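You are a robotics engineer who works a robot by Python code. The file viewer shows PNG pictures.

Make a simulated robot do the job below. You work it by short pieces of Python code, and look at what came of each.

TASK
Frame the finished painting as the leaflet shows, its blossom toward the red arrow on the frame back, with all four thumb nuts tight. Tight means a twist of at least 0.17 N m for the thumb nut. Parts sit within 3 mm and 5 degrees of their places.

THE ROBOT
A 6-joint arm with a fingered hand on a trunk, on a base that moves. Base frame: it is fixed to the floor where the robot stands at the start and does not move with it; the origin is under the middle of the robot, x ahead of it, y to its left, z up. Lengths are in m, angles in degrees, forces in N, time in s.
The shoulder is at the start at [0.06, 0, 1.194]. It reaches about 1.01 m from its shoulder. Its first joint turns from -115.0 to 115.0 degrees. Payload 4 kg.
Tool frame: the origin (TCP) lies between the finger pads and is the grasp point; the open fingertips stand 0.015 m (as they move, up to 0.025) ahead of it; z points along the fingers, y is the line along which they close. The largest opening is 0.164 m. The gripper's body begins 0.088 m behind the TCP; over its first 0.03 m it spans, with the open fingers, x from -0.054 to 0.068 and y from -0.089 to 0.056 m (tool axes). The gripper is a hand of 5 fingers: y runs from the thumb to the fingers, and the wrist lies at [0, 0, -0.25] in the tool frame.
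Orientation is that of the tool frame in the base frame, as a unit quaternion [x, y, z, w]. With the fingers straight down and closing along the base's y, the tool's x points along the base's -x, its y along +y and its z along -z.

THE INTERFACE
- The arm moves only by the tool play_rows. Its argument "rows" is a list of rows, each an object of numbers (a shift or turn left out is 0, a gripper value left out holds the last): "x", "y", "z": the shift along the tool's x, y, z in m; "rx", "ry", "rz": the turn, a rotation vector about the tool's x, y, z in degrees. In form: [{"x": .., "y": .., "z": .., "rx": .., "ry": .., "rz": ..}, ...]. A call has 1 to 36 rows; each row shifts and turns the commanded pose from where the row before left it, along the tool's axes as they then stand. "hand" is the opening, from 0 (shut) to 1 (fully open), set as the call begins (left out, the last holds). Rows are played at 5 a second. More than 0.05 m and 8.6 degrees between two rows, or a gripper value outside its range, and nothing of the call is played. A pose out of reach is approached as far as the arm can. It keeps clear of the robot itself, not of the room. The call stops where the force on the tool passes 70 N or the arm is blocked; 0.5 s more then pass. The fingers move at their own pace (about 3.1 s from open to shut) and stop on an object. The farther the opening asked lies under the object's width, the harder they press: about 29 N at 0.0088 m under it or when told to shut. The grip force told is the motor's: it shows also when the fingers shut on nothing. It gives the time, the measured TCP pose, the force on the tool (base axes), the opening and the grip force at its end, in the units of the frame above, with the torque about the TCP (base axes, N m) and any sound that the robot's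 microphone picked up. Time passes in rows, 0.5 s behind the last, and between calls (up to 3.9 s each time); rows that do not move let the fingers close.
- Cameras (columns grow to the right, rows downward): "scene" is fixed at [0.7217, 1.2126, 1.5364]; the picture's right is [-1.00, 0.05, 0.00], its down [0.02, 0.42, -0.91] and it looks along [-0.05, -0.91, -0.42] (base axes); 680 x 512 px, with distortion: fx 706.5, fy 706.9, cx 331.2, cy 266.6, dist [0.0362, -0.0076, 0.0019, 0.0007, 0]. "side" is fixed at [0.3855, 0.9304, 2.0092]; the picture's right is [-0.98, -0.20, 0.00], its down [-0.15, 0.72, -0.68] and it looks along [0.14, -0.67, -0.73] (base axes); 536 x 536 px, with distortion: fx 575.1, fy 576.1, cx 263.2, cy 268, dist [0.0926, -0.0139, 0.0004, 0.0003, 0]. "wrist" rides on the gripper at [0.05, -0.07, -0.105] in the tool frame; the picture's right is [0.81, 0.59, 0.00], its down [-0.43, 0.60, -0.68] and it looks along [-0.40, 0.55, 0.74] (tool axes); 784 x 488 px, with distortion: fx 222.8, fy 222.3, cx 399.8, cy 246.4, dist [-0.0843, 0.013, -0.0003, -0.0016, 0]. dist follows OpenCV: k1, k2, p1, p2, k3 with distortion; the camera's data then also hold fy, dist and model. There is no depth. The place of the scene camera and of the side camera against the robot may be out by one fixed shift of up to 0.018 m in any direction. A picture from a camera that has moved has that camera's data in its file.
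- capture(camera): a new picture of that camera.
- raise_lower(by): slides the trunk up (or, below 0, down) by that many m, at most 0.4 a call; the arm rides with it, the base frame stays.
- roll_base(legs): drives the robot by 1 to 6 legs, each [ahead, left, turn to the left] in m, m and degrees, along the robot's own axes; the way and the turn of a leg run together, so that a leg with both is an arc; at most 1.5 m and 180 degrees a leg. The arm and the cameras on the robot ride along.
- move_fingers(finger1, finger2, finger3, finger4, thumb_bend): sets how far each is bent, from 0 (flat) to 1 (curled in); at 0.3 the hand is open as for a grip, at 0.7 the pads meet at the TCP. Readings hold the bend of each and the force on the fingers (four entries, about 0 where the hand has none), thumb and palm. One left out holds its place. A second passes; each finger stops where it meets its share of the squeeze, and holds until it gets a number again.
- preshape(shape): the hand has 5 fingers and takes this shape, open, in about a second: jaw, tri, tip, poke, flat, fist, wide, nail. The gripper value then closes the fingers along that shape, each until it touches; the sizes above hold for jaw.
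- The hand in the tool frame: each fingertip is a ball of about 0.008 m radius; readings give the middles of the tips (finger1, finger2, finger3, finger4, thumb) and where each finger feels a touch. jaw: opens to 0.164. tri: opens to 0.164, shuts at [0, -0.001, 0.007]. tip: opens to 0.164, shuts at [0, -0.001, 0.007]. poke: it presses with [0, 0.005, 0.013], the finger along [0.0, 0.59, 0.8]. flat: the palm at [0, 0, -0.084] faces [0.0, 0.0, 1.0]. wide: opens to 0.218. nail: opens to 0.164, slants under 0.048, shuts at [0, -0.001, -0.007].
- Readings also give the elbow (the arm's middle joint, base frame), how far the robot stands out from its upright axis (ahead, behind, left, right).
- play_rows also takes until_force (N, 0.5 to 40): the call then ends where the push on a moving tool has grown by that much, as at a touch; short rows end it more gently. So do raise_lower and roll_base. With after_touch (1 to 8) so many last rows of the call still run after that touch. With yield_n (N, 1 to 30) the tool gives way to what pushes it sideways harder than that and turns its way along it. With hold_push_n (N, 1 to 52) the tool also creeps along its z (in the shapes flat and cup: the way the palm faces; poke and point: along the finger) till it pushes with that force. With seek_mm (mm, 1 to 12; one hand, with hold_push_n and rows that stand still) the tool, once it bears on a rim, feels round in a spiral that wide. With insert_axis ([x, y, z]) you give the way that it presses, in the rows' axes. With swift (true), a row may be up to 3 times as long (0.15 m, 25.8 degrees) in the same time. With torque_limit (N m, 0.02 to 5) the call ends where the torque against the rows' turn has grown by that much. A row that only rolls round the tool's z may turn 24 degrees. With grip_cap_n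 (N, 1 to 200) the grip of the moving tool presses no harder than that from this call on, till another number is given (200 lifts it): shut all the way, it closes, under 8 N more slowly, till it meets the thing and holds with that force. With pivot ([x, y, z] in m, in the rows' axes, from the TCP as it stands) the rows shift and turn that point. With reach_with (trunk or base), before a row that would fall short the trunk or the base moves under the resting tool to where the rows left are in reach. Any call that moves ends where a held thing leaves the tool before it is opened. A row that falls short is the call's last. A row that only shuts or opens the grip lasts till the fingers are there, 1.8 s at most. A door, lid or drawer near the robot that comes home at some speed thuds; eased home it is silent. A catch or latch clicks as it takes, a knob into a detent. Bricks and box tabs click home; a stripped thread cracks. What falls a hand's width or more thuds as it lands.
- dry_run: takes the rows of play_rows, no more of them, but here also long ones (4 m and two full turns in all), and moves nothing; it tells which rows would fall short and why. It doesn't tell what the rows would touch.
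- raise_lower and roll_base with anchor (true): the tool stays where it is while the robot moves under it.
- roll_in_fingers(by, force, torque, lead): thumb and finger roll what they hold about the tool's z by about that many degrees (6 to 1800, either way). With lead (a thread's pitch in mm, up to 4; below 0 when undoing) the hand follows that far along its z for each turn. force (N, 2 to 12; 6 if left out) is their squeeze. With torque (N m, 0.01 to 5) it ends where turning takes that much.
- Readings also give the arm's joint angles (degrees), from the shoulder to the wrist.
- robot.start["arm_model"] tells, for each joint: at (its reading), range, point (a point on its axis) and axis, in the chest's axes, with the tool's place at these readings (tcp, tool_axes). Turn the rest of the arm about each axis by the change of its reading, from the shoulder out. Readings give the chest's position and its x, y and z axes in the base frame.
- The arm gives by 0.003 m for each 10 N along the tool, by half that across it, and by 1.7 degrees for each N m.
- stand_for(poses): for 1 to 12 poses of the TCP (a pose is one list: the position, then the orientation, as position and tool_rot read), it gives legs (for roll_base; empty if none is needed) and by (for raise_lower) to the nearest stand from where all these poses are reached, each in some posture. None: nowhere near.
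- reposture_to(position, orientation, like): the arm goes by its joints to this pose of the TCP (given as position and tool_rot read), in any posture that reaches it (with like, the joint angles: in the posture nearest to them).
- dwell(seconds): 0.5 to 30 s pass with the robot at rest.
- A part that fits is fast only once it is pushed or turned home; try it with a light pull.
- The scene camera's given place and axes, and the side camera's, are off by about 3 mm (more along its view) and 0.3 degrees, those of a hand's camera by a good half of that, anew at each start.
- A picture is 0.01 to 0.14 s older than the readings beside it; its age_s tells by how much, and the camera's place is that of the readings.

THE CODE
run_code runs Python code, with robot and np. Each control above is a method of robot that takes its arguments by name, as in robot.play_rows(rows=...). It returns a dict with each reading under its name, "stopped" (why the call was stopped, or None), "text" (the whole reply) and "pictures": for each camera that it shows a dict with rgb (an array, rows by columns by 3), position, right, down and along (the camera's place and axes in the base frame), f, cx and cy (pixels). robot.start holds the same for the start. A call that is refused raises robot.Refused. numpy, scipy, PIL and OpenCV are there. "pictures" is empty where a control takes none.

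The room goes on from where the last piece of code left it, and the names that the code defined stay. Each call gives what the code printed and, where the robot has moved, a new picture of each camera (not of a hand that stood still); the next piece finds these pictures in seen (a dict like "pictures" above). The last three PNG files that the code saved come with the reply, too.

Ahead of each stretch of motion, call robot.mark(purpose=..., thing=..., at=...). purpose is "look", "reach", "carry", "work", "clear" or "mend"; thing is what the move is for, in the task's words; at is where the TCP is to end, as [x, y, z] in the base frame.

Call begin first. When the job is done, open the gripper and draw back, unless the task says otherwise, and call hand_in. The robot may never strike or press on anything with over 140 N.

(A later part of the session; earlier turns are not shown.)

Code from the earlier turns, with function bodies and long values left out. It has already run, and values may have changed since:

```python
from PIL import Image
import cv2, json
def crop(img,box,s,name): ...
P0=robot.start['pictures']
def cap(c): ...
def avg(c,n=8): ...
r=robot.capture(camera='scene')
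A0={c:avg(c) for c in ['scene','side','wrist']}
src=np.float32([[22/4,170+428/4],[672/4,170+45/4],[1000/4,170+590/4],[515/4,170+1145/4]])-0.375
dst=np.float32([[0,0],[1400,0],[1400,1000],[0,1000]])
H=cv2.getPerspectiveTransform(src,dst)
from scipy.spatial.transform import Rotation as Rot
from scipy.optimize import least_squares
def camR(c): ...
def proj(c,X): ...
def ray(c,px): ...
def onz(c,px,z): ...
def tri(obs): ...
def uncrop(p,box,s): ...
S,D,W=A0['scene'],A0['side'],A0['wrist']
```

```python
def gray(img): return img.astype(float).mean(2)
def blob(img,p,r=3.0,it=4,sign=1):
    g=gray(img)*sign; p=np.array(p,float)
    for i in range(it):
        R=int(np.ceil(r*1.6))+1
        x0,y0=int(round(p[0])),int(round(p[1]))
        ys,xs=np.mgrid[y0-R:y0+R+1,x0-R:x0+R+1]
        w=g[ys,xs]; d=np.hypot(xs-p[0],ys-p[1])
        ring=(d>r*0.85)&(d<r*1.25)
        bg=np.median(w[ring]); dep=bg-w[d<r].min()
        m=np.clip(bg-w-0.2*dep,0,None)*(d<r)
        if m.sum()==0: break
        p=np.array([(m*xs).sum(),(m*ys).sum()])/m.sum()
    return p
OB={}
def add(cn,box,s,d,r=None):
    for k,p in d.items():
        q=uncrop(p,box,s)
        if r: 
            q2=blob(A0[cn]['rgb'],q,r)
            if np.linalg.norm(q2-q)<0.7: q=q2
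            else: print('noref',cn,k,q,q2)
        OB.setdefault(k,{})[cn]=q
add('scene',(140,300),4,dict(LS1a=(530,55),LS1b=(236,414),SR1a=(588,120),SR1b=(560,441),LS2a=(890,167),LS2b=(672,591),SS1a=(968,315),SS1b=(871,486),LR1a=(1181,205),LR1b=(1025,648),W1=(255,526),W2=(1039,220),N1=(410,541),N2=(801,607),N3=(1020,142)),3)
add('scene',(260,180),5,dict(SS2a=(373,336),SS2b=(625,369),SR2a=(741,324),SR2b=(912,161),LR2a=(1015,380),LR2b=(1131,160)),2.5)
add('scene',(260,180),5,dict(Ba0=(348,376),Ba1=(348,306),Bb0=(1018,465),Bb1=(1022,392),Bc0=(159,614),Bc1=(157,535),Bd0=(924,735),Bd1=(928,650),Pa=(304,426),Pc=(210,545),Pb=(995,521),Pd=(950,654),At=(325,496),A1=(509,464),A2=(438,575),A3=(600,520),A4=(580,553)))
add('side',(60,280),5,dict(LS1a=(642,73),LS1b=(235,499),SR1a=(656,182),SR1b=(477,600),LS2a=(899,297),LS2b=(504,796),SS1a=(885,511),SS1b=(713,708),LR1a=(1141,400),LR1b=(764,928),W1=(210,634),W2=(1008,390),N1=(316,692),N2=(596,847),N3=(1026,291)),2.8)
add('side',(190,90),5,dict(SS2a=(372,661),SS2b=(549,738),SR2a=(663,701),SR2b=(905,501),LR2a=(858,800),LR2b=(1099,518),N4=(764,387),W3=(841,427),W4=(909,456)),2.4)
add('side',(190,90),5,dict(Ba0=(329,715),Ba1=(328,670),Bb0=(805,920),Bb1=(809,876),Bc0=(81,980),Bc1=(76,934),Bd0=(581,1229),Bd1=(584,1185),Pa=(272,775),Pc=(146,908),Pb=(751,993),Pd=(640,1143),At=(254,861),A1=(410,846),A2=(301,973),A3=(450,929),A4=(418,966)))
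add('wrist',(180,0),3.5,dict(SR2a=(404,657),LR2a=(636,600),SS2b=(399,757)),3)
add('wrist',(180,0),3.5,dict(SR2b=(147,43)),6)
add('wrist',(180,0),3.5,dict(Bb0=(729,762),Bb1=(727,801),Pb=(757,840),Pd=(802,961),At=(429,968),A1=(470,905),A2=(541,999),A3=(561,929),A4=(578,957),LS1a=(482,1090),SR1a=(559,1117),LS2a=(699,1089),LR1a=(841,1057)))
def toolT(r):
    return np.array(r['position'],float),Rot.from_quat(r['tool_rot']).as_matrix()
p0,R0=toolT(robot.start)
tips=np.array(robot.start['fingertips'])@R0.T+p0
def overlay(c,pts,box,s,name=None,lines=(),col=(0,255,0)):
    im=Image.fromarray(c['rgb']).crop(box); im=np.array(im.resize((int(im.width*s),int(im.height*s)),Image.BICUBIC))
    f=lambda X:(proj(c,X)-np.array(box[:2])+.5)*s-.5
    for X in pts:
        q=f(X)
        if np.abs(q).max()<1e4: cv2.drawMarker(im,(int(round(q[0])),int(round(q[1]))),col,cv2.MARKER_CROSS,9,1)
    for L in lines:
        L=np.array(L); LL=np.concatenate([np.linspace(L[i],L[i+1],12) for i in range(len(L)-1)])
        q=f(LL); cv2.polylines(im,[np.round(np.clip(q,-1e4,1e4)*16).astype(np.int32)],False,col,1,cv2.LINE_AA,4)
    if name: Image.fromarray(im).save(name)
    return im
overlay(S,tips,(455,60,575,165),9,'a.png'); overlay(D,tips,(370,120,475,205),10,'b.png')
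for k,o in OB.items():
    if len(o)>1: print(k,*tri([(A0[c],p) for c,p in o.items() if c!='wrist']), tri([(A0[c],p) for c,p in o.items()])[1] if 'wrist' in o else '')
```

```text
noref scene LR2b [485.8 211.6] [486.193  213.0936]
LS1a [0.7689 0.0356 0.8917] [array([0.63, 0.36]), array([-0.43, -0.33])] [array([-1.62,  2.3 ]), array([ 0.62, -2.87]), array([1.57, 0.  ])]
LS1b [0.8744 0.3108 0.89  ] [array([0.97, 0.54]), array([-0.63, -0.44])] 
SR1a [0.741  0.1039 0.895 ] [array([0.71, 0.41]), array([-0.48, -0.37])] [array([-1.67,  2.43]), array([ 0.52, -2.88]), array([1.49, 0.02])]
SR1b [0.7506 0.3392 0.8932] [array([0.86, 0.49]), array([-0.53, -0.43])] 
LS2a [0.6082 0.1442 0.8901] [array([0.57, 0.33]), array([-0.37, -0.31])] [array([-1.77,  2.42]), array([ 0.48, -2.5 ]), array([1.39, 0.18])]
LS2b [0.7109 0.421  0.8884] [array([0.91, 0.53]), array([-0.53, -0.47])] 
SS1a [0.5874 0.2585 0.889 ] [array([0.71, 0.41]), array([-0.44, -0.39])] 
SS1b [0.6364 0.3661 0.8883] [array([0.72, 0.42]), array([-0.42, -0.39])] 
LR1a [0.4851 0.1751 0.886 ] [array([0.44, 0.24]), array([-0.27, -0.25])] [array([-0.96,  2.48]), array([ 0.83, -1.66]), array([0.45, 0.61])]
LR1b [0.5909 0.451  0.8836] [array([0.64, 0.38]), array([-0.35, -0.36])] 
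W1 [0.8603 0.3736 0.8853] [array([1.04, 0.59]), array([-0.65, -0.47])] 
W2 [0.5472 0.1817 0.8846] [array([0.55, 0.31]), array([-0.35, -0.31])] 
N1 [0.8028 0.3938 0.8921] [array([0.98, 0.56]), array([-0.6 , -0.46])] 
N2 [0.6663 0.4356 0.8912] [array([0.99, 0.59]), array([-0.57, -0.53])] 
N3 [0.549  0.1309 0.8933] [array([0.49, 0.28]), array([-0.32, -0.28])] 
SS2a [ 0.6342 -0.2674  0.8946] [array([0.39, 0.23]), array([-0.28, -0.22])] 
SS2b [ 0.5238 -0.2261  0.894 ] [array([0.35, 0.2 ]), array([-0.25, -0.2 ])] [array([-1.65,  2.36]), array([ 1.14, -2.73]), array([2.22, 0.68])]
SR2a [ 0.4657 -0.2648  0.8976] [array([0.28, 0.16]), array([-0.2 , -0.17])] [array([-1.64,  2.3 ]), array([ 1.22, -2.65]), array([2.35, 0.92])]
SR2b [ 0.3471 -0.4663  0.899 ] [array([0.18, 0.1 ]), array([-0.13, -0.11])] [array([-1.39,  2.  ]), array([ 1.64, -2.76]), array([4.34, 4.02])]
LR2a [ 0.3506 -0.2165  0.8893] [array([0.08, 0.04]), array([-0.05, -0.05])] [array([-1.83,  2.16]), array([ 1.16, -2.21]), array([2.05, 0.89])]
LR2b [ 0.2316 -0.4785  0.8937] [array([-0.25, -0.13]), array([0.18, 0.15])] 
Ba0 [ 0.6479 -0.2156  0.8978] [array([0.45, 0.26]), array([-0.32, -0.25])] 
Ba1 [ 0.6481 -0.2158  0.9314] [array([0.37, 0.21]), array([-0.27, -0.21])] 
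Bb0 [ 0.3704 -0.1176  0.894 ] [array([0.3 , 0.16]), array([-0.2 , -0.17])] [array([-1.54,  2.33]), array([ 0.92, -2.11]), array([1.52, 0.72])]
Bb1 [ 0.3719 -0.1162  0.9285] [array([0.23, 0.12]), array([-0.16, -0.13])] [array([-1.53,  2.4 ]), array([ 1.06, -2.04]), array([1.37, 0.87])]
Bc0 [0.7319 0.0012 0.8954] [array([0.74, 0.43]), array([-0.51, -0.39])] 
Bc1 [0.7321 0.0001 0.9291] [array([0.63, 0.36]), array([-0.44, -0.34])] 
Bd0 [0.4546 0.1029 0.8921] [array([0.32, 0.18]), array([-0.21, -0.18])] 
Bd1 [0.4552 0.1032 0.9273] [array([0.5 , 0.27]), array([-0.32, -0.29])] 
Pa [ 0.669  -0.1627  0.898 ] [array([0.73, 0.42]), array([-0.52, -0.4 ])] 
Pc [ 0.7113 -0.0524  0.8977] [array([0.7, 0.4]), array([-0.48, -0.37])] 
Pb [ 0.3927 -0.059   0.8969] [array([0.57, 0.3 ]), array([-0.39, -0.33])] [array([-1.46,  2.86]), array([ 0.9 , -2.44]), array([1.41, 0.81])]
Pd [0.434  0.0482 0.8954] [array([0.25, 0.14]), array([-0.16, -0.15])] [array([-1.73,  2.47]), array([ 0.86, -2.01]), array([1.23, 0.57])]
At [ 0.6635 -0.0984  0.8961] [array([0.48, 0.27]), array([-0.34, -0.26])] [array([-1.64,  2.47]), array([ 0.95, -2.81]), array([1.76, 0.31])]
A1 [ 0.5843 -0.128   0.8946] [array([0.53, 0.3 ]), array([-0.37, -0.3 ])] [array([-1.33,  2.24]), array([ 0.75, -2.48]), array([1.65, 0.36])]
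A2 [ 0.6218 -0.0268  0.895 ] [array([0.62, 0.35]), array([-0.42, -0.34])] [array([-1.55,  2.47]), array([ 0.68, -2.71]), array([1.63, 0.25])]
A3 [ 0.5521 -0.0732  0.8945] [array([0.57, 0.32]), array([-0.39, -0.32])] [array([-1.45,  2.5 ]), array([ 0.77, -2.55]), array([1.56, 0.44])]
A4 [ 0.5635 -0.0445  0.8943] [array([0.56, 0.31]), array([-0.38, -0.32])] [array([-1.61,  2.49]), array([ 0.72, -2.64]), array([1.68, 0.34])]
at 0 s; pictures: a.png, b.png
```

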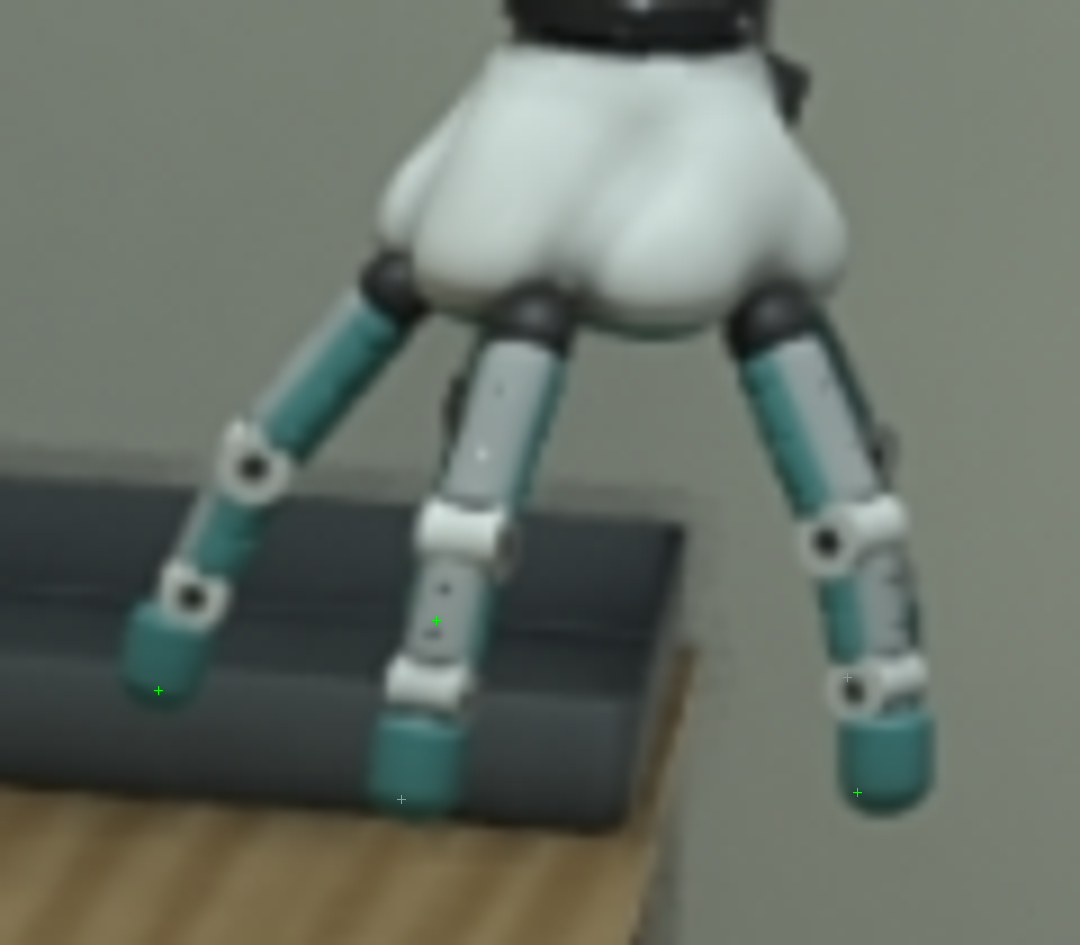

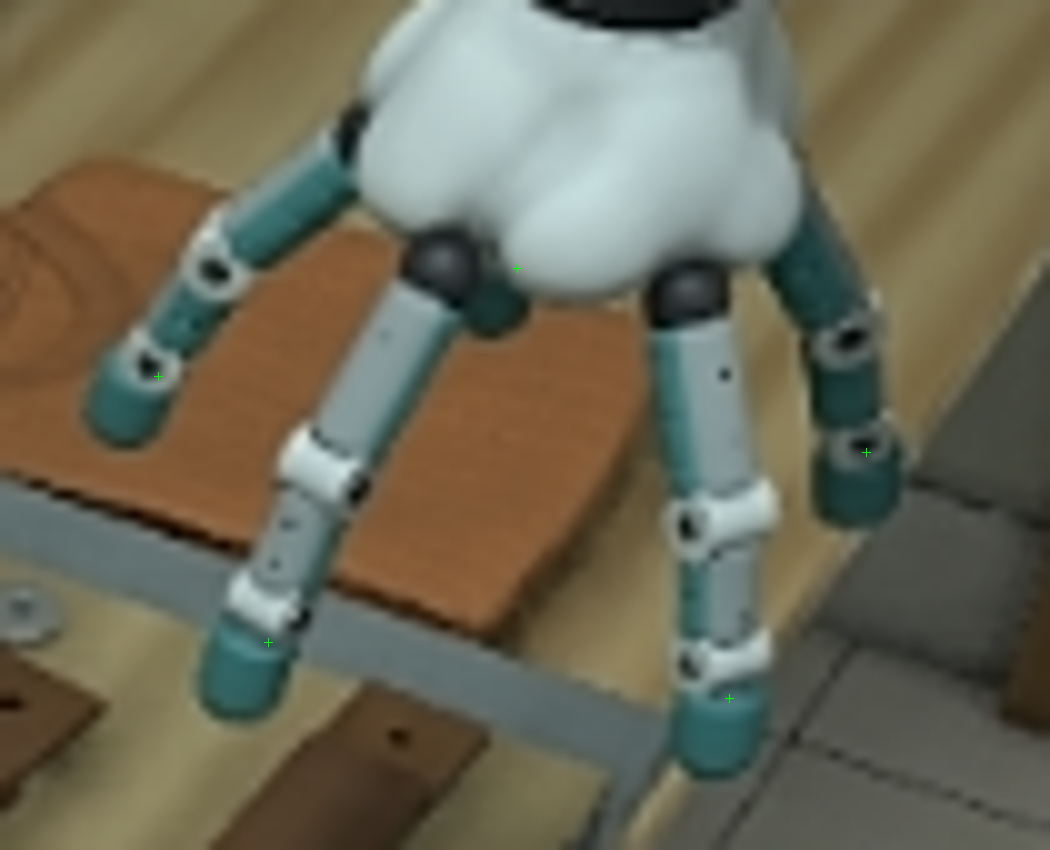

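```python
def corr(c,dp,dr):
    c=dict(c); R=Rot.from_rotvec(dr).as_matrix(); M=camR(c)
    c['position']=np.array(c['position'])+dp
    c['right'],c['down'],c['along']=R@M[0],R@M[1],R@M[2]
    return c
def corrW(c,dp,dr):
    M=camR(c); return corr(c,M.T@dp,M.T@dr)   # offsets in camera axes
tipobs=[('scene',3,uncrop((163,668),(455,60),9)),('scene',2,uncrop((416,773),(455,60),9)),('scene',1,uncrop((885,768),(455,60),9)),
        ('side',3,uncrop((125,408),(370,120),10)),('side',2,uncrop((242,680),(370,120),10)),('side',1,uncrop((718,736),(370,120),10)),('side',0,uncrop((856,488),(370,120),10)),('side',4,uncrop((492,298),(370,120),10))]
keys=[k for k in OB if len(OB[k])>1]
X0={k:tri([(A0[c],p) for c,p in OB[k].items() if c!='wrist'])[0] for k in keys}
groups=[['LS1a','LS1b','LS2a','LS2b','SS1a','SS1b','SS2a','SS2b'],['SR1a','SR1b','SR2a','SR2b'],['LR1a','LR1b','LR2a'],['W1','W2'],['N1','N2','N3'],['At','A1','A2','A3','A4'],['Ba1','Bb1','Bc1','Bd1'],['Ba0','Bb0','Bc0','Bd0'],['Pa','Pb','Pc','Pd']]
def cams(x):
    return dict(scene=corr(A0['scene'],x[0:3]+x[3:6],x[6:9]),side=corr(A0['side'],x[0:3]+x[9:12],x[12:15]),wrist=corrW(A0['wrist'],x[15:18],x[18:21]))
def res(x):
    C=cams(x); r=[x[0:3]/.008,x[3:6]/.002,x[6:9]/np.radians(.2),x[9:12]/.002,x[12:15]/np.radians(.2),x[15:18]/.001,x[18:21]/np.radians(.12)]
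    X={k:x[21+3*i:24+3*i] for i,k in enumerate(keys)}
    for k in keys:
        for c,p in OB[k].items():
            sg=0.12 if k[0] in 'LSWN' else 0.3
            if c=='wrist': sg*=2
            if k=='LR2b': sg=0.6
            r.append((proj(C[c],X[k])-p)/sg)
    for c,i,p in tipobs: r.append((proj(C[c],tips[i])-p)/0.6)
    for g in groups:
        z=np.array([X[k][2] for k in g]); r.append((z-z.mean())/0.0001)
    return np.concatenate(r)
x0=np.concatenate([np.zeros(21)]+[X0[k] for k in keys])
sol=least_squares(res,x0,x_scale=0.001,loss='soft_l1')
x=sol.x; print(sol.cost,x[:21].reshape(-1,3)*1000)
C=cams(x); X={k:x[21+3*i:24+3*i] for i,k in enumerate(keys)}
for k in keys: print(k,X[k],[np.round(proj(C[c],X[k])-p,2) for c,p in OB[k].items()])
for c,i,p in tipobs: print(c,i,proj(C[c],tips[i])-p)
for n in ['LS1','LS2','SS1','SS2','SR1','SR2','LR1','LR2']:
    d=X[n+'b']-X[n+'a']; print(n,(X[n+'a']+X[n+'b'])/2,np.linalg.norm(d),np.degrees(np.arctan2(d[1],d[0])))
for a,b in [('Bb0','Ba0'),('Bd0','Bc0'),('Ba0','Bc0'),('Bb0','Bd0'),('Pa','Pc'),('Pb','Pd'),('Pb','Pa')]:
    d=X[b]-X[a]; print(a,b,np.linalg.norm(d),np.degrees(np.arctan2(d[1],d[0])))
```

```text
33.28062396978624 [[-2.1388 -9.7553 -4.4451]
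 [ 0.3198 -3.2759 -0.9651]
 [ 1.9827  1.0118  1.5146]
 [-0.4563  1.758   0.6595]
 [-5.019  -1.9796 -3.1566]
 [ 0.3437 -1.458   2.5195]
 [ 1.4858  1.9985 -0.0338]]
LS1a [0.7701 0.008  0.8761] [array([-0.01, -0.07]), array([0.  , 0.06]), array([ 0.02, -0.03])]
LS1b [0.8765 0.2886 0.8761] [array([ 0.02, -0.05]), array([-0.03,  0.04])]
SR1a [0.7417 0.0778 0.8799] [array([0.01, 0.02]), array([-0.02, -0.04]), array([0.1 , 0.01])]
SR1b [0.7511 0.318  0.8799] [array([-0.03,  0.05]), array([ 0.06, -0.03])]
LS2a [0.6072 0.1202 0.8761] [array([-0.01, -0.03]), array([0., 0.]), array([0.15, 0.04])]
LS2b [0.7108 0.4016 0.8761] [array([-0.02,  0.04]), array([ 0.05, -0.03])]
SS1a [0.5862 0.2371 0.8761] [array([0.05, 0.04]), array([-0.05, -0.07])]
SS1b [0.6356 0.3464 0.8761] [array([-0.05, -0.  ]), array([0.07, 0.03])]
LR1a [0.4827 0.153  0.8731] [array([ 0.01, -0.04]), array([0.01, 0.08]), array([-1.21, -0.04])]
LR1b [0.5896 0.4337 0.873 ] [array([-0.05, -0.12]), array([0.04, 0.26])]
W1 [0.8622 0.3522 0.8715] [array([-0.  ,  0.04]), array([ 0.01, -0.04])]
W2 [0.5455 0.1592 0.8714] [array([ 0.02, -0.04]), array([-0.03,  0.02])]
N1 [0.8038 0.3737 0.8794] [array([ 0.01, -0.05]), array([-0.03,  0.04])]
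N2 [0.6658 0.4168 0.8794] [array([0.05, 0.08]), array([-0.05, -0.13])]
N3 [0.5473 0.107  0.8794] [array([-0.02,  0.  ]), array([0.02, 0.01])]
SS2a [ 0.6336 -0.304   0.8761] [array([-0.05,  0.01]), array([0.06, 0.01])]
SS2b [ 0.5213 -0.2608  0.8761] [array([-0.04,  0.05]), array([ 0.05, -0.05]), array([0.05, 0.03])]
SR2a [ 0.4623 -0.2999  0.8799] [array([-0.02,  0.03]), array([ 0.02, -0.01]), array([ 0.03, -0.03])]
SR2b [ 0.341  -0.508   0.8799] [array([ 0.05, -0.04]), array([ 0.01, -0.07]), array([-0.03,  0.1 ])]
LR2a [ 0.3459 -0.2478  0.8731] [array([-0.11, -0.07]), array([-0.01,  0.19]), array([ 0.23, -0.47])]
LR2b [ 0.2234 -0.5196  0.8745] [array([-0.25, -0.13]), array([0.25, 0.21])]
Ba0 [ 0.6476 -0.2513  0.8793] [array([-0.06,  0.12]), array([ 0.09, -0.05])]
Ba1 [ 0.6476 -0.2508  0.914 ] [array([-0.07,  0.02]), array([0.09, 0.02])]
Bb0 [ 0.3662 -0.1456  0.8792] [array([ 0.11, -0.08]), array([-0.16,  0.08]), array([-0.11, -0.18])]
Bb1 [ 0.3676 -0.1444  0.914 ] [array([ 0.12, -0.06]), array([-0.07,  0.11]), array([-0.42, -0.03])]
Bc0 [ 0.7327 -0.0277  0.8793] [array([0.08, 0.08]), array([-0.09, -0.1 ])]
Bc1 [ 0.7327 -0.028   0.914 ] [array([ 0.04, -0.04]), array([-0.06,  0.01])]
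Bd0 [0.4518 0.0799 0.8792] [array([ 0.  , -0.18]), array([-0.03,  0.14])]
Bd1 [0.4525 0.0793 0.914 ] [array([0.09, 0.06]), array([-0.1, -0.1])]
Pa [ 0.669  -0.1954  0.881 ] [array([0.18, 0.07]), array([-0.23, -0.14])]
Pc [ 0.7119 -0.0828  0.881 ] [array([0.07, 0.1 ]), array([-0.07, -0.11])]
Pb [ 0.3886 -0.0884  0.881 ] [array([0.19, 0.16]), array([-0.1 , -0.41]), array([-0.09,  0.39])]
Pd [0.4307 0.0229 0.8811] [array([-0.07,  0.01]), array([0.11, 0.06]), array([-0.12, -0.01])]
At [ 0.6633 -0.1301  0.8789] [array([-0.05,  0.06]), array([ 0.1 , -0.02]), array([-0.08,  0.15])]
A1 [ 0.5829 -0.1575  0.8789] [array([ 0.15, -0.01]), array([-0.19,  0.14]), array([-0.48, -0.34])]
A2 [ 0.621  -0.0557  0.8789] [array([0.06, 0.12]), array([-0.06, -0.09]), array([-0.07, -0.09])]
A3 [ 0.5502 -0.1021  0.8789] [array([0.16, 0.02]), array([-0.13, -0.06]), array([-0.18,  0.17])]
A4 [ 0.5619 -0.0729  0.8789] [array([ 0.09, -0.04]), array([-0.11, -0.1 ]), array([0.15, 0.27])]
scene 3 [1.1857 0.2875]
scene 2 [0.3303 0.9122]
scene 1 [-0.5595  0.7757]
side 3 [0.9287 0.1775]
side 2 [ 0.3381 -0.3427]
side 1 [-0.9764 -0.391 ]
side 0 [-1.1281 -0.2791]
side 4 [0.1789 0.3257]
LS1 [0.8233 0.1483 0.8761] 0.3000626548544947 69.22137326906882
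LS2 [0.659  0.2609 0.8761] 0.299900324652716 69.77622994259386
SS1 [0.6109 0.2917 0.8761] 0.11995201709543464 65.69931750531852
SS2 [ 0.5774 -0.2824  0.8761] 0.12030843253557084 158.99004678389343
SR1 [0.7464 0.1979 0.8799] 0.24036109803024613 87.76710122076075
SR2 [ 0.4017 -0.404   0.8799] 0.24082372282596395 -120.22188018326764
LR1 [0.5362 0.2933 0.8731] 0.300383141641916 69.15710596106007
LR2 [ 0.2846 -0.3837  0.8738] 0.29812263762064345 -114.24966242006641
Bb0 Ba0 0.300551934386242 -20.59592229293609
Bd0 Bc0 0.3007296166965976 -20.94975983771652
Ba0 Bc0 0.23929097495053697 69.16690403937022
Bb0 Bd0 0.24114749730149362 69.20958440407041
Pa Pc 0.12047739856763176 69.176469194932
Pb Pd 0.11898051021857542 69.26032202593107
Pb Pa 0.3001950581775651 -20.879645583369047
at 0 s; pictures: none, as the robot has not moved
```

```python
XB=x.copy()
FC=np.mean([X[k] for k in ['Ba0','Bb0','Bc0','Bd0','Ba1','Bb1','Bc1','Bd1','Pa','Pb','Pc','Pd']],0); FC[2]=0
FA=np.radians(-20.8)
def FR(): return Rot.from_euler('z',FA).as_matrix()
def F2B(p): return np.asarray(p,float)@FR().T+FC
def B2F(p): return (np.asarray(p,float)-FC)@FR()
print(FC)
for k in keys: print(k,B2F(X[k])*1000)
def ortho(c,u0,u1,v0,v1,z,res=0.0005,grid=0.02,name=None,img=None):
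    # picture right = -v (as seen by the robot), up = +u
    us=np.arange(u1,u0,-res); vs=np.arange(v1,v0,-res)
    V,U=np.meshgrid(vs,us); Pw=F2B(np.stack([U.ravel(),V.ravel(),np.full(U.size,z)],1))
    q=proj(c,Pw).astype(np.float32).reshape(U.shape+(2,))
    dd=((Pw-c['position'])@camR(c).T); bad=((dd[:,2]<=0)|(np.hypot(dd[:,0],dd[:,1])>2.7*dd[:,2])).reshape(U.shape); q[bad]=-10
    im=cv2.remap(c['rgb'] if img is None else img,q[...,0],q[...,1],cv2.INTER_CUBIC)
    if grid:
        for u in np.arange(np.ceil(u0/grid)*grid,u1,grid):
            y=int(round((u1-u)/res)); cv2.putText(im,'%d'%round(u*1000),(0,y+4),0,0.4,(255,0,0),1)
            for v in np.arange(np.ceil(v0/grid)*grid,v1,grid):
                cv2.drawMarker(im,(int(round((v1-v)/res)),y),(0,0,255),cv2.MARKER_CROSS,5,1)
        for v in np.arange(np.ceil(v0/grid)*grid,v1,grid):
            cv2.putText(im,'%d'%round(v*1000),(int(round((v1-v)/res))-12,12),0,0.4,(255,0,0),1)
    if name: Image.fromarray(im).save(name)
    return im
ortho(C['side'],-0.24,0.24,0.1,0.62,0.876,0.0004,name='a.png')
ortho(C['side'],-0.24,0.24,-0.6,0.16,0.879,0.0005,name='b.png');
```

```text
[ 0.5499 -0.086   0.    ]
LS1a [172.3939 166.0997 876.1101]
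LS1b [172.282  466.1624 876.1059]
SR1a [121.1122 221.2734 879.8942]
SR1b [ 44.5776 449.124  879.9105]
LS2a [-19.7249 213.1354 876.1088]
LS2b [-22.741  513.0206 876.1325]
SS1a [-80.7912 314.898  876.122 ]
SS1b [-73.4669 434.6262 876.1235]
LR1a [-147.6516  199.5421  873.0584]
LR1b [-147.4267  499.9251  873.0418]
W1 [136.2985 520.5449 871.4566]
W2 [-91.1821 227.6952 871.4374]
N1 [ 74.0595 519.8774 879.4007]
N2 [-70.212  511.1852 879.4238]
N3 [-71.0145 179.4633 879.4159]
SS2a [ 155.6333 -174.0161  876.1244]
SS2b [  35.3257 -173.5752  876.1236]
SR2a [  -5.9682 -231.1122  879.9035]
SR2b [ -45.3917 -468.6872  879.8724]
LR2a [-133.2962 -223.7187  873.0723]
LR2b [-151.2345 -521.2977  874.4951]
Ba0 [ 149.9978 -119.8434  879.2528]
Ba1 [ 149.8619 -119.3163  913.9791]
Bb0 [-150.5522 -120.9139  879.2495]
Bb1 [-149.7242 -119.3085  913.9777]
Bc0 [150.1361 119.4475 879.2502]
Bc1 [150.315  119.1426 913.9758]
Bd0 [-150.5925  120.2336  879.2446]
Bd1 [-149.8143  119.9807  913.9781]
Pa [150.2094 -59.9287 881.0476]
Pc [150.2589  60.5487 881.0496]
Pb [-149.9853  -59.5114  881.045 ]
Pd [-150.1106   59.4691  881.0502]
At [121.6084  -0.956  878.9191]
A1 [ 56.2182 -55.1312 878.9225]
A2 [ 55.6655  53.5513 878.9216]
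A3 [  5.9826 -14.9298 878.9155]
A4 [  6.5093  16.5027 878.9117]
at 0 s; pictures: a.png, b.png
```

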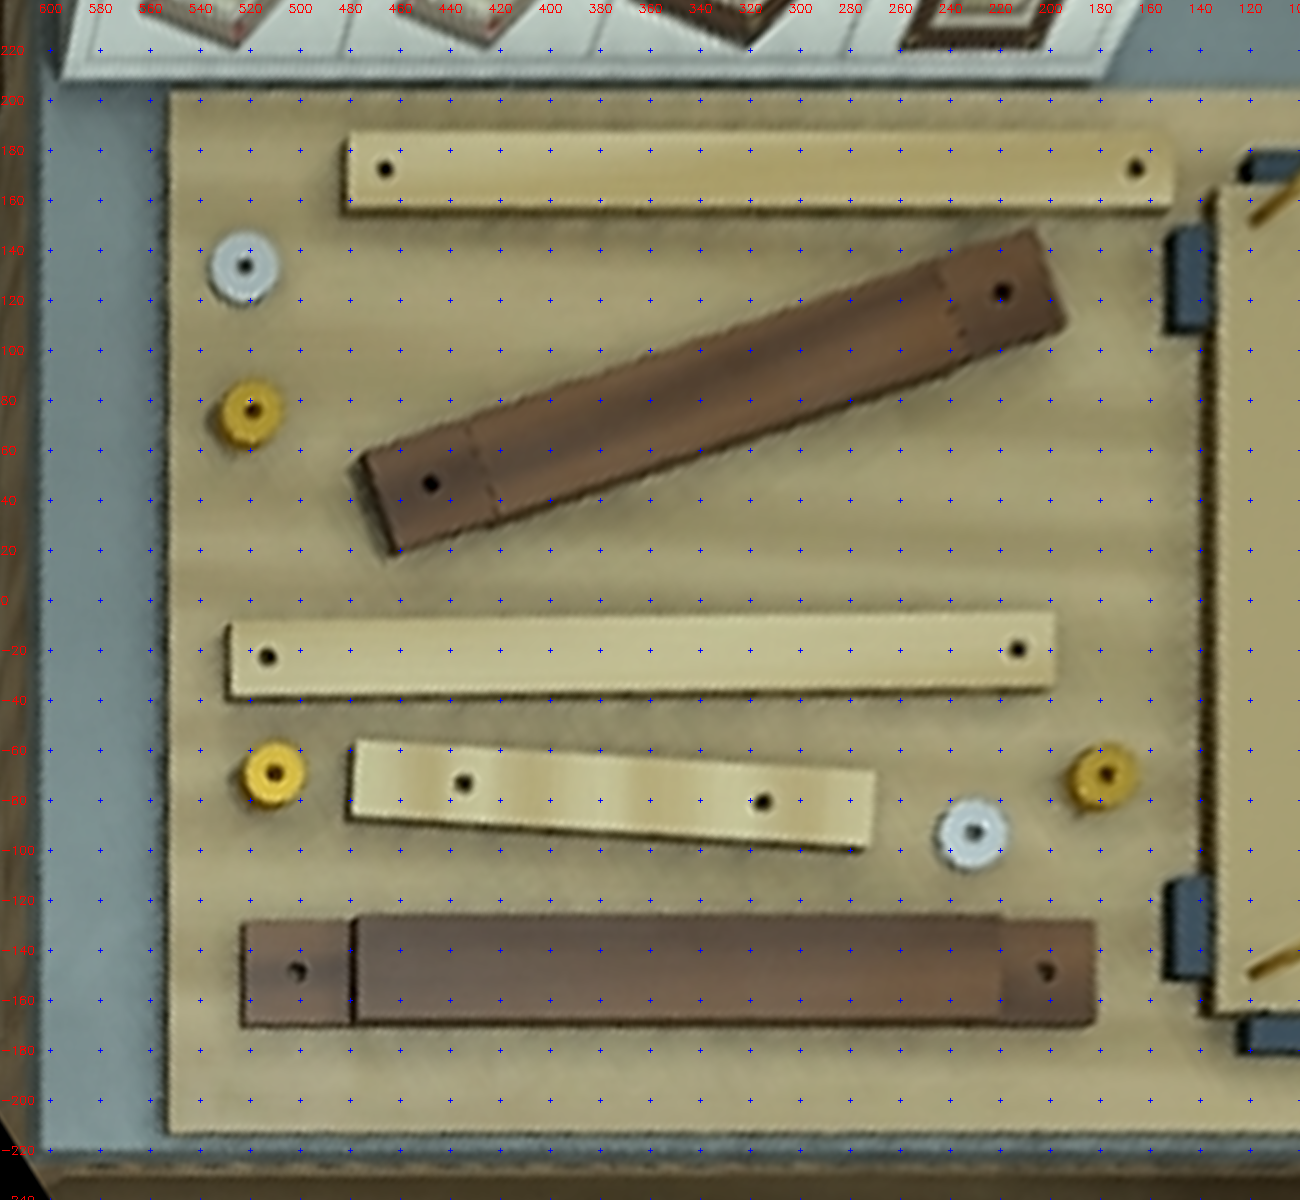

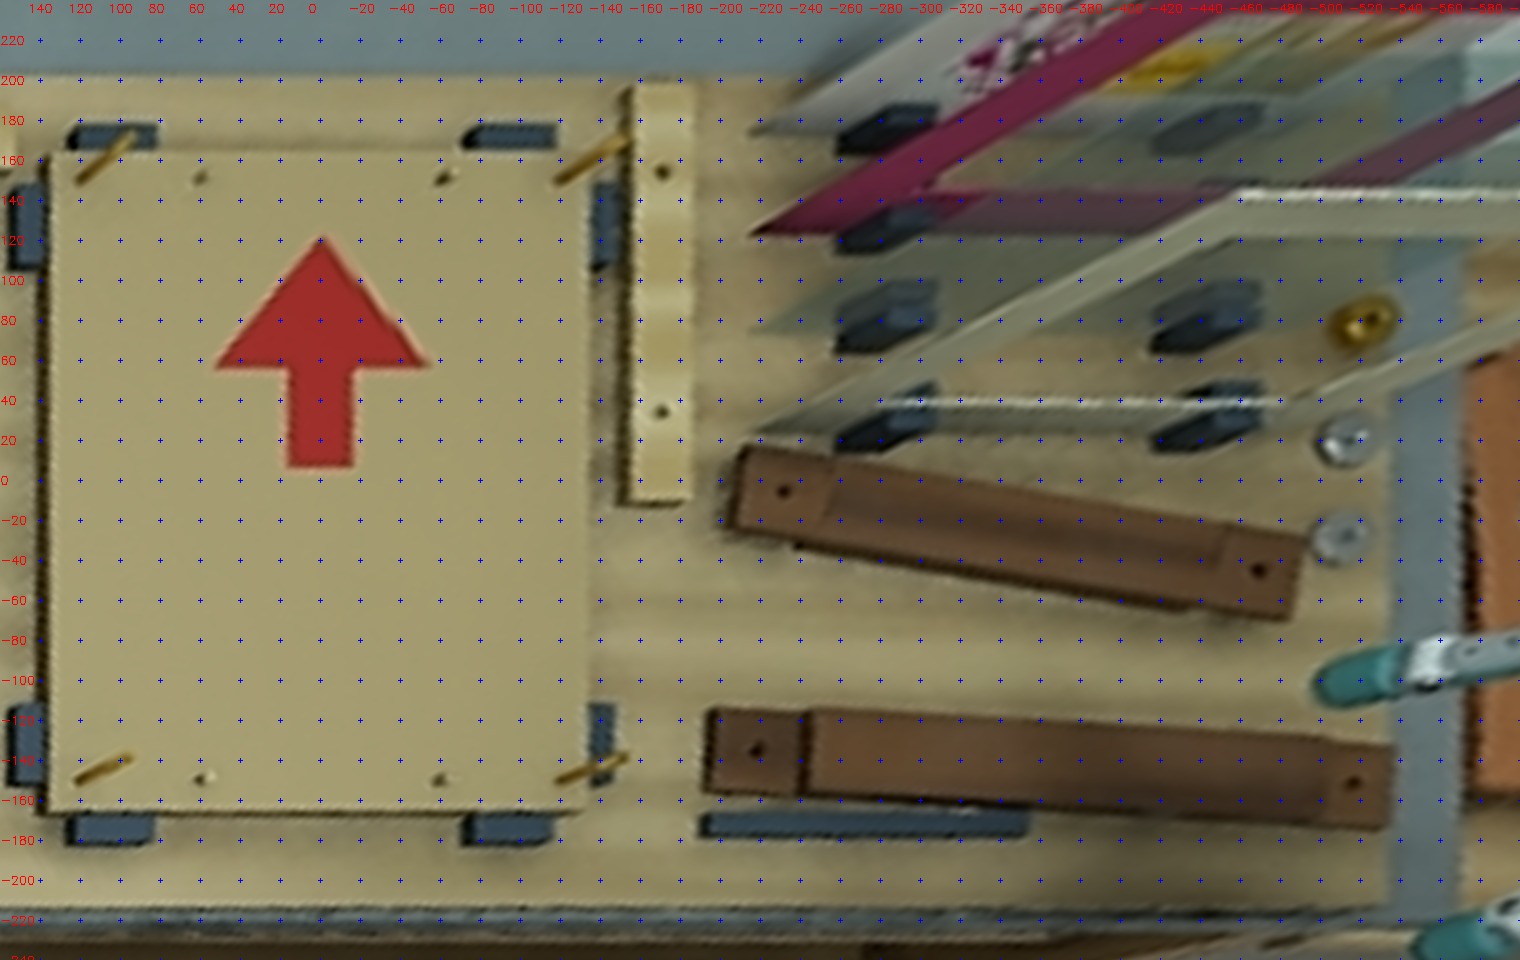

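```python
def t2(ps,pd,bs=((290,110),5),bd=((190,90),5)):
    Xp,e=tri([(C['scene'],uncrop(ps,*bs)),(C['side'],uncrop(pd,*bd))]); return np.round(B2F(Xp)*1000,1),e
for n,a,b in [('paint tn',(207,236),(387,315)),('paint tf',(365,95),(628,91)),('paint bn',(205,650),(384,608)),('mag tn',(311,248),(467,345)),('mag tf',(459,105),(700,118)),('mag bn',(306,667),(457,639)),('pane bn',(408,680),(530,668)),('cream tn',(529,262),(630,405)),('cream tf',(649,117),(853,165)),('cream bn',(513,692),(607,697))]:
    print(n,*t2(a,b))
def orthoU(c,u,v0,v1,z0,z1,res=0.0005):
    vs=np.arange(v1,v0,-res); zs=np.arange(z1,z0,-res); V,Z=np.meshgrid(vs,zs)
    Pw=F2B(np.stack([np.full(V.size,u),V.ravel(),Z.ravel()],1)); q=proj(c,Pw).astype(np.float32).reshape(V.shape+(2,))
    im=cv2.remap(c['rgb'],q[...,0],q[...,1],cv2.INTER_CUBIC)
    for z in np.arange(np.ceil(z0/.02)*.02,z1,.02):
        y=int(round((z1-z)/res)); cv2.putText(im,'%d'%round(z*1000),(0,y+4),0,0.35,(255,0,0),1)
        for v in np.arange(np.ceil(v0/.02)*.02,v1,.02): cv2.drawMarker(im,(int(round((v1-v)/res)),y),(0,0,255),cv2.MARKER_CROSS,5,1)
    for v in np.arange(np.ceil(v0/.04)*.04,v1,.04): cv2.putText(im,'%d'%round(v*1000),(int(round((v1-v)/res))-12,12),0,0.35,(255,0,0),1)
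    return im
rows=[np.hstack([orthoU(C[c],u,-0.52,-0.2,0.86,1.1) for c in ['side','scene','wrist']]) for u in [0.1745,0.1245,0.0245]]
Image.fromarray(np.vstack(rows)).save('a.png')
# arm model
AM=robot.start['arm_model']; Q0=np.array(AM['at']); QR=np.array(AM['range']); JI=[0,1,3,4,5,6]
APt=np.array(AM['point']); AAx=np.array(AM['axis'],float)
def fk(q,chest=None,allp=False):
    R=np.eye(3); t=np.zeros(3); pts=[]
    for i in JI:
        pts.append(R@APt[i]+t)
        a=AAx[i]/np.linalg.norm(AAx[i]); Ri=Rot.from_rotvec(a*np.radians(q[i]-Q0[i])).as_matrix()
        t=t+R@(APt[i]-Ri@APt[i]); R=R@Ri
    p=R@np.array(AM['tcp'])+t; Rt=R@np.array(AM['tool_axes']).T
    if chest is not None:
        cp,cR=chest; p=cR@p+cp; Rt=cR@Rt; pts=[cR@a+cp for a in pts]
    return (p,Rt,pts) if allp else (p,Rt)
def chest_of(r): return np.array(r['chest position']),np.array(r['chest axes']).T
def ik(p,R,q0,chest):
    def f(z):
        q=np.zeros(7); q[JI]=z; a,b=fk(q,chest)
        return np.concatenate([(a-p)*100,Rot.from_matrix(b.T@R).as_rotvec()*20,(z-np.array(q0)[JI])*1e-5])
    s=least_squares(f,np.clip(np.array(q0,float)[JI],QR[JI,0]+.01,QR[JI,1]-.01),bounds=(QR[JI,0],QR[JI,1]))
    q=np.zeros(7); q[JI]=s.x; return q,np.linalg.norm(s.fun[:6])
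print(fk(Q0,chest_of(robot.start)), B2F([0,0,0]))
print('shelf corner ray',[np.round(B2F(onz(C['side'],(20,150),z))*1000) for z in (1.4,1.5,1.6)],[np.round(B2F(onz(C['side'],(262,0),z))*1000) for z in (1.4,1.5,1.6)])
print('wall foot',B2F(onz(C['side'],(190,200),0.865)),B2F(onz(C['scene'],(270,208),0.865)))
d=ray(C['scene'],(108,72)); print('bracket',[np.round(B2F(C['scene']['position']+d*s)*1000) for s in (0.7,0.8,0.9,1.0)])
```

```text
paint tn [ 182.  -231.6 1073. ] [array([-0.12, -0.07]), array([0.09, 0.07])]
paint tf [ 180.  -497.7 1074.2] [array([0.24, 0.14]), array([-0.19, -0.15])]
paint bn [ 179.  -223.1  870.9] [array([0.32, 0.19]), array([-0.24, -0.19])]
mag tn [ 132.9 -234.5 1070.8] [array([0.04, 0.03]), array([-0.03, -0.03])]
mag tf [ 129.3 -494.5 1074. ] [array([0.06, 0.04]), array([-0.05, -0.04])]
mag bn [ 129.5 -226.   867.4] [array([0.27, 0.16]), array([-0.2 , -0.16])]
pane bn [  80.  -227.6  866.8] [array([0.15, 0.09]), array([-0.11, -0.09])]
cream tn [  30.7 -230.8 1074.5] [array([0.17, 0.1 ]), array([-0.13, -0.1 ])]
cream tf [  30.1 -495.  1075.3] [array([0.06, 0.03]), array([-0.05, -0.04])]
cream bn [  29.8 -230.5  866.2] [array([0.14, 0.08]), array([-0.1 , -0.08])]
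(array([ 0.2447, -0.2733,  1.1456]), array([[-1.    ,  0.0001,  0.0001],
       [ 0.0001,  1.    , -0.0002],
       [-0.0001, -0.0002, -1.    ]])) [-0.5446 -0.1149  0.    ]
shelf corner ray [array([ 306.,  389., 1400.]), array([ 171.,  471., 1500.]), array([  35.,  552., 1600.])] [array([ 289., -375., 1400.]), array([ 156., -167., 1500.]), array([  24.,   41., 1600.])]
wall foot [ 0.4066 -0.1469  0.865 ] [ 0.4069 -0.395   0.865 ]
bracket [array([  97.,  696., 1417.]), array([ 154.,  615., 1401.]), array([ 210.,  534., 1385.]), array([ 267.,  453., 1368.])]
at 0 s; pictures: a.png
```

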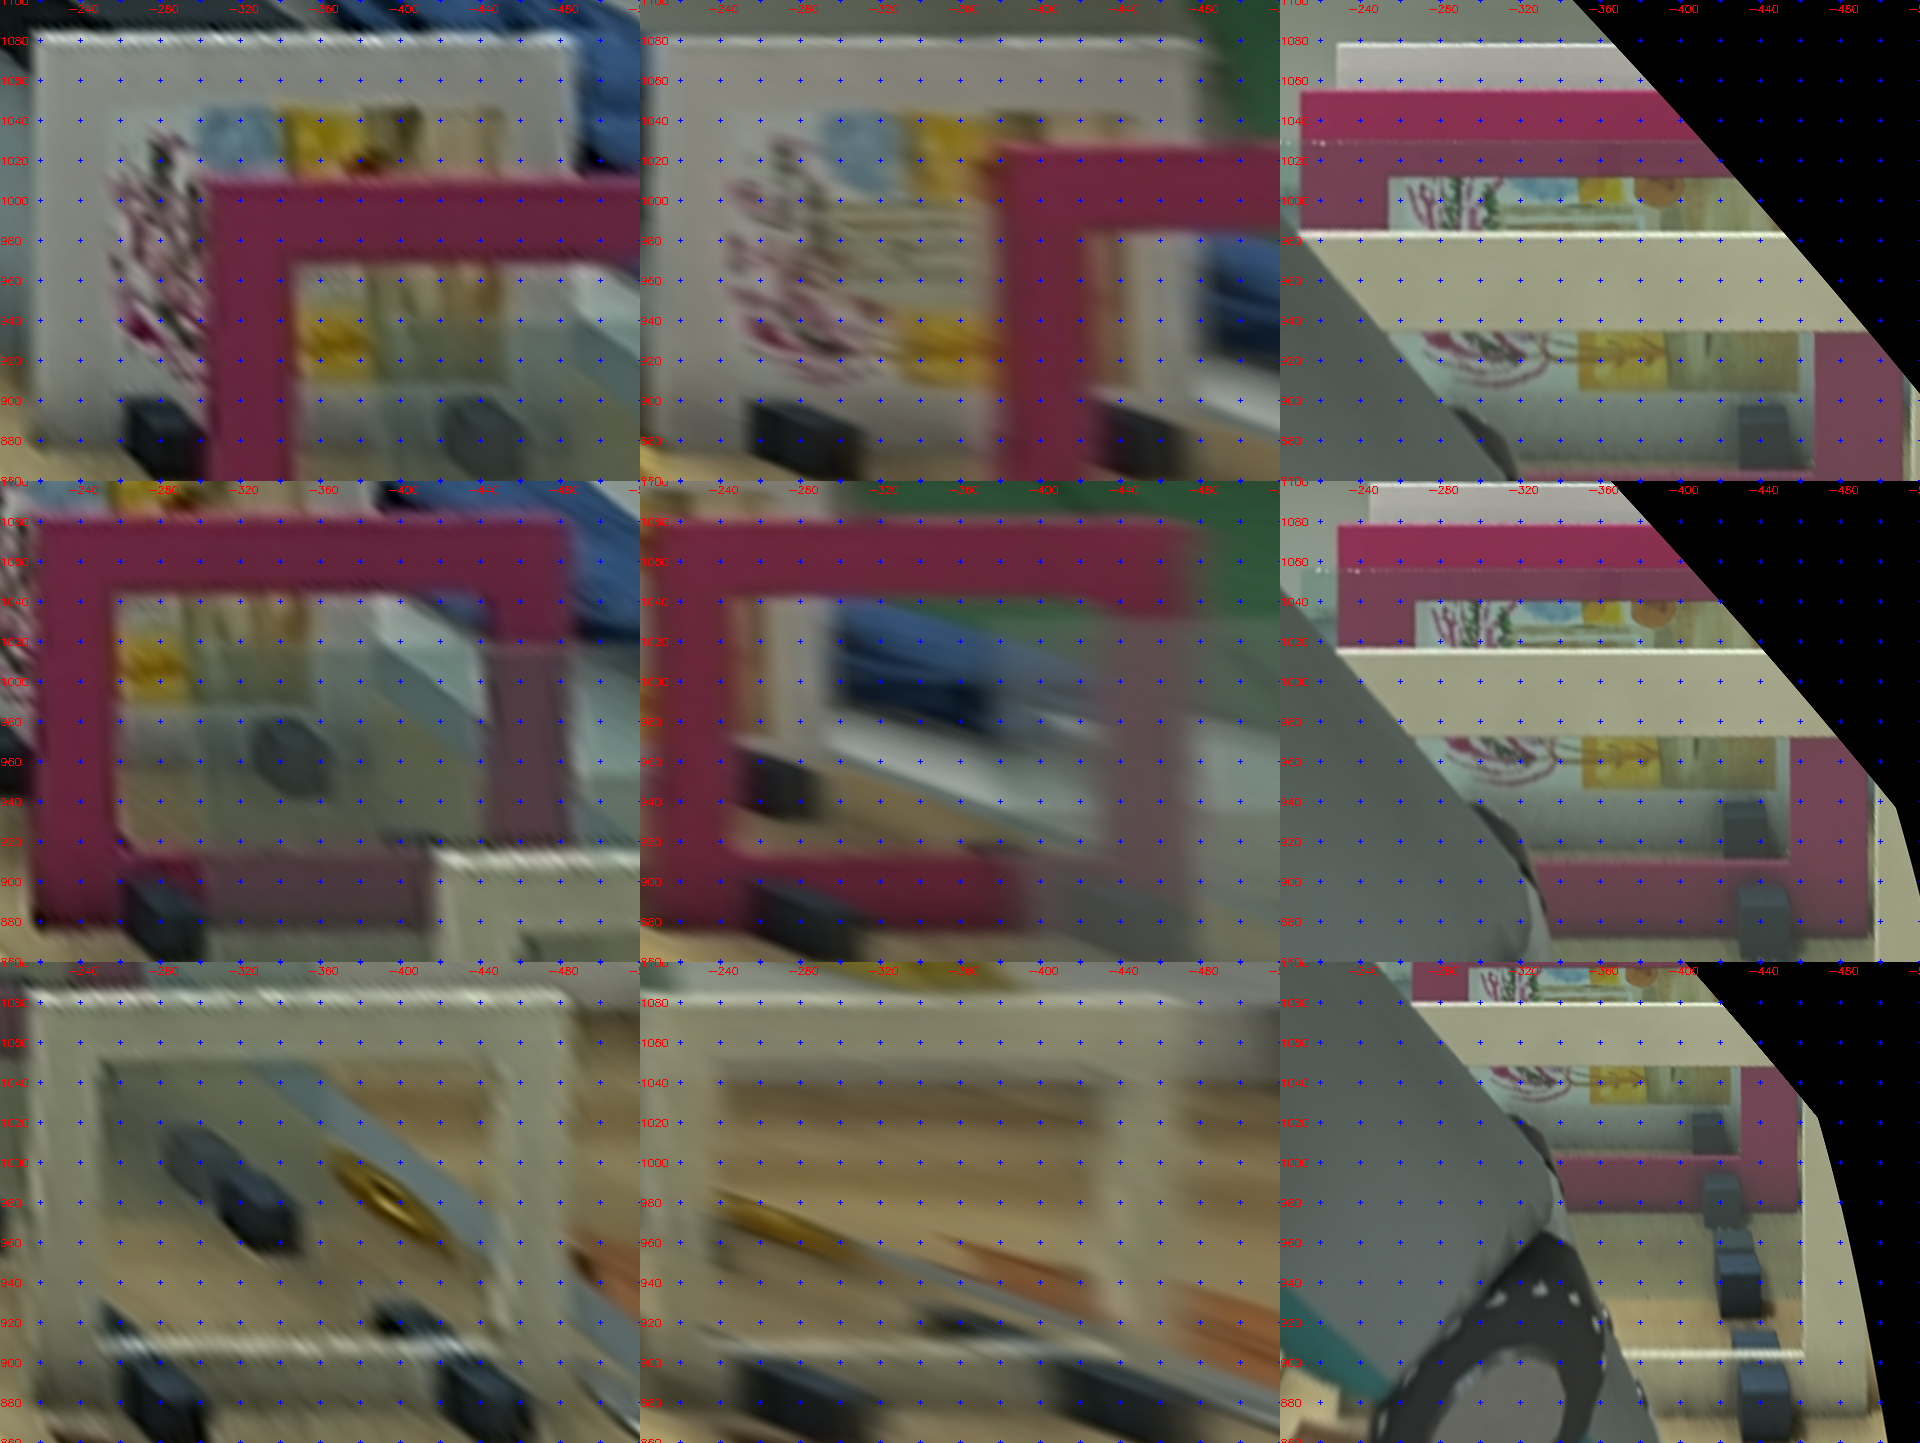

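```python
LAST=robot.start; LOG=[]
CMD=[p0.copy(),Rot.from_euler('y',180,degrees=True).as_matrix()]
def Rdown(yaw):
    y=np.array([np.cos(np.radians(yaw)),np.sin(np.radians(yaw)),0]); z=np.array([0,0,-1.])
    return FR()@np.stack([np.cross(y,z),y,z],1)
def yaw_of(R):
    y=FR().T@R[:,1]; return np.degrees(np.arctan2(y[1],y[0]))
def show(r,full=False):
    global LAST
    LAST=r; LOG.append({k:v for k,v in r.items() if k!='pictures'})
    p,R=toolT(r)
    print('t',r['clock'],'stop',r['stopped'],'| F-frame',np.round(B2F(p)*1000,1),'yaw %.2f'%yaw_of(R),'z',np.round(FR().T@R[:,2],4),'| err',np.round((p-CMD[0])@FR()*1000,1),np.round(np.degrees(Rot.from_matrix(R@CMD[1].T).as_rotvec()@FR()),2),
          '\n   f',np.round(np.array(r['ft_force'])@FR(),1),'tq',np.round(np.array(r['ft_torque'])@FR(),3),'w',r['width'],'g',r['gripper_force'],'ff',r['finger forces'],'q',r['joint angles'])
    std={'clock','position','tool_rot','ft_force','ft_torque','width','gripper_force','shape','bend','finger forces','fingertips','joint angles','elbow','trunk travel left (down, up)','robot x, y, heading','stands out','chest position','chest axes'}
    for l in r['text'].split('\n'):
        if full or l.split(':')[0] not in std: print('   >',l)
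    return r
def sync():
    CMD[0],CMD[1]=toolT(LAST)
def path(wps,start=None,v=0.04,w=7.5,acc=0.35,blend=0.05):
    P=[(start or CMD)[0]]+[np.array(a,float) for a,b in wps]; Rs=[(start or CMD)[1]]+[b for a,b in wps]
    n=len(P)-1
    def at(s):
        i=min(int(s),n-1); t=s-i
        return P[i]+(P[i+1]-P[i])*t, Rs[i]@Rot.from_rotvec(Rot.from_matrix(Rs[i].T@Rs[i+1]).as_rotvec()*t).as_matrix()
    L=[max(np.linalg.norm(P[i+1]-P[i]),1e-6) for i in range(n)]
    dense=[]
    for s in np.linspace(0,n,n*120+1):
        p,R=at(s); k=int(round(s))
        if 0<k<n and blend>0:
            b=min(blend,L[k-1]*.45,L[k]*.45); a0=b/L[k-1]; a1=b/L[k]
            if -a0<s-k<a1:
                t=0.5+0.5*((s-k)/a0 if s<k else (s-k)/a1)
                p=(1-t)**2*at(k-a0)[0]+2*t*(1-t)*P[k]+t*t*at(k+a1)[0]
        dense.append((p,R))
    c=np.array([0]+[max(np.linalg.norm(dense[i+1][0]-dense[i][0])/v,np.degrees(Rot.from_matrix(dense[i][1].T@dense[i+1][1]).magnitude())/w,1e-9) for i in range(len(dense)-1)]).cumsum()
    T=c[-1]; N=1
    while True:
        sp=np.minimum(1,np.minimum(np.arange(1,N+1),np.arange(N,0,-1))*acc)
        if sp.sum()>=T-1e-9: break
        N+=1
    out=[]
    for s in np.cumsum(sp)/sp.sum()*T:
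        i=min(np.searchsorted(c,s),len(c)-1); i=max(i,1); t=np.clip((s-c[i-1])/(c[i]-c[i-1]),0,1)
        a,b=dense[i-1],dense[i]
        out.append((a[0]+(b[0]-a[0])*t,a[1]@Rot.from_rotvec(Rot.from_matrix(a[1].T@b[1]).as_rotvec()*t).as_matrix()))
    return out
def torows(poses,start=None):
    p,R=start or CMD; rows=[]
    for p2,R2 in poses:
        d=R.T@(p2-p); rv=np.degrees(Rot.from_matrix(R.T@R2).as_rotvec())
        rows.append(dict(zip(['x','y','z','rx','ry','rz'],[round(float(a),6) for a in list(d)+list(rv)]))); p,R=p2,R2
    return rows
def check(poses,chest=None,q=None,verbose=True):
    q=np.array(LAST['joint angles'] if q is None else q,float); chest=chest or chest_of(LAST); Q=[];E=[]
    for p,R in poses:
        q,e=ik(p,R,q,chest); Q.append(q);E.append(e)
    Q=np.array(Q)
    if verbose: print('ik: maxerr %.3f'%max(E),'min',Q.min(0).round(),'max',Q.max(0).round(),'step',np.abs(np.diff(Q,axis=0)).max(0).round() if len(Q)>1 else '','n',len(poses))
    return Q,np.array(E)
def play(poses,still=0,quiet=False,**kw):
    poses=list(poses)
    if still: poses=poses+[poses[-1] if poses else tuple(CMD)]*still
    while poses:
        ch,poses=poses[:36],poses[36:]
        r=robot.play_rows(rows=torows(ch),**kw)
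        CMD[0],CMD[1]=ch[-1][0].copy(),ch[-1][1].copy()
        show(r)
        if r['stopped']: sync(); break
    return r
def mark(purpose,thing,at): robot.mark(purpose=purpose,thing=thing,at=[round(float(a),4) for a in at])
def slide(dv,du=0.0,**kw):
    h=np.radians(LAST['robot x, y, heading'][2]); d=FR()@np.array([du,dv,0]); dl=Rot.from_euler('z',-h).apply(d)
    r=robot.roll_base(legs=[[float(dl[0]),float(dl[1]),0]],**kw)
    if not kw.get('anchor'): CMD[0]=CMD[0]+d
    show(r); print('base',r['robot x, y, heading'],'chest F',B2F(r['chest position']),r['chest axes']); sync(); return r
ZT=0.869
gSS1=(X['SS1a']+X['SS1b'])/2
mark('reach','short spacer strip',[gSS1[0],gSS1[1],ZT+0.004])
slide(0.15,-0.003)
r=robot.preshape(shape='nail'); show(r,True)
```

```text
t 2.0 stop None | F-frame [-223.3 -132.3 1144.8] yaw 110.57 z [ 0.0019  0.0007 -1.    ] | err [-0.8  0.6 -0.8] [ 0.04 -0.11 -0.23] 
   f [ 1.   0.5 -0.2] tq [ 0.009  0.004 -0.02 ] w 0.1638 g 0.1 ff [0.0, 0.0, 0.0, 0.0, 0.0, 0.1] q [56.0, -14.2, 0.0, 131.2, 0.0, 62.9, -146.0]
base [0.0487, 0.1408, 0.0] chest F [-0.5477  0.0371  1.1928] [[1.0, -0.0038, 0.0], [0.0038, 1.0, -0.0002], [0.0, 0.0002, 1.0]]
t 2.9 stop None | F-frame [-223.2 -132.4 1144.8] yaw 110.57 z [ 0.0019  0.0007 -1.    ] | err [ 0.  -0.1  0. ] [0. 0. 0.] 
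   f [ 0.4 -0.2  0.8] tq [ 0.009  0.004 -0.04 ] w 0.1638 g 0.0 ff [0.1, 0.0, 0.1, 0.0, 0.1, 0.0] q [56.0, -14.2, 0.0, 131.2, 0.0, 62.9, -146.0]
   > clock: 2.9
   > position: [0.2942, -0.1305, 1.1448]
   > tool_rot: [0.002, 1.0, 0.0, 0.001]
   > ft_force: [0.3, -0.3, 0.8]
   > ft_torque: [0.01, 0.0, -0.04]
   > width: 0.1638
   > gripper_force: 0.0
   > shape: nail
   > bend: [0.08, 0.3, 0.3, 0.08, 0.26]
   > finger forces: [0.1, 0.0, 0.1, 0.0, 0.1, 0.0]
   > fingertips: [[0.1097, -0.0355, -0.0076], [0.053, 0.073, 0.0072], [-0.053, 0.0729, 0.007], [-0.1101, -0.0354, -0.0082], [0.0001, -0.0898, 0.0068]]
   > joint angles: [56.0, -14.2, 0.0, 131.2, 0.0, 62.9, -146.0]
   > elbow: [0.0815, 0.1832, 1.5457]
   > trunk travel left (down, up): [-0.722, 0.268]
   > robot x, y, heading: [0.0486, 0.1408, 0.0]
   > stands out: [0.367, 0.344, 0.319, 0.372]
   > chest position: [0.0511, 0.1432, 1.1928]
   > chest axes: [[1.0, -0.0038, 0.0], [0.0038, 1.0, -0.0003], [0.0, 0.0003, 1.0]]
at 3 s; pictures: scene, wrist, side
```

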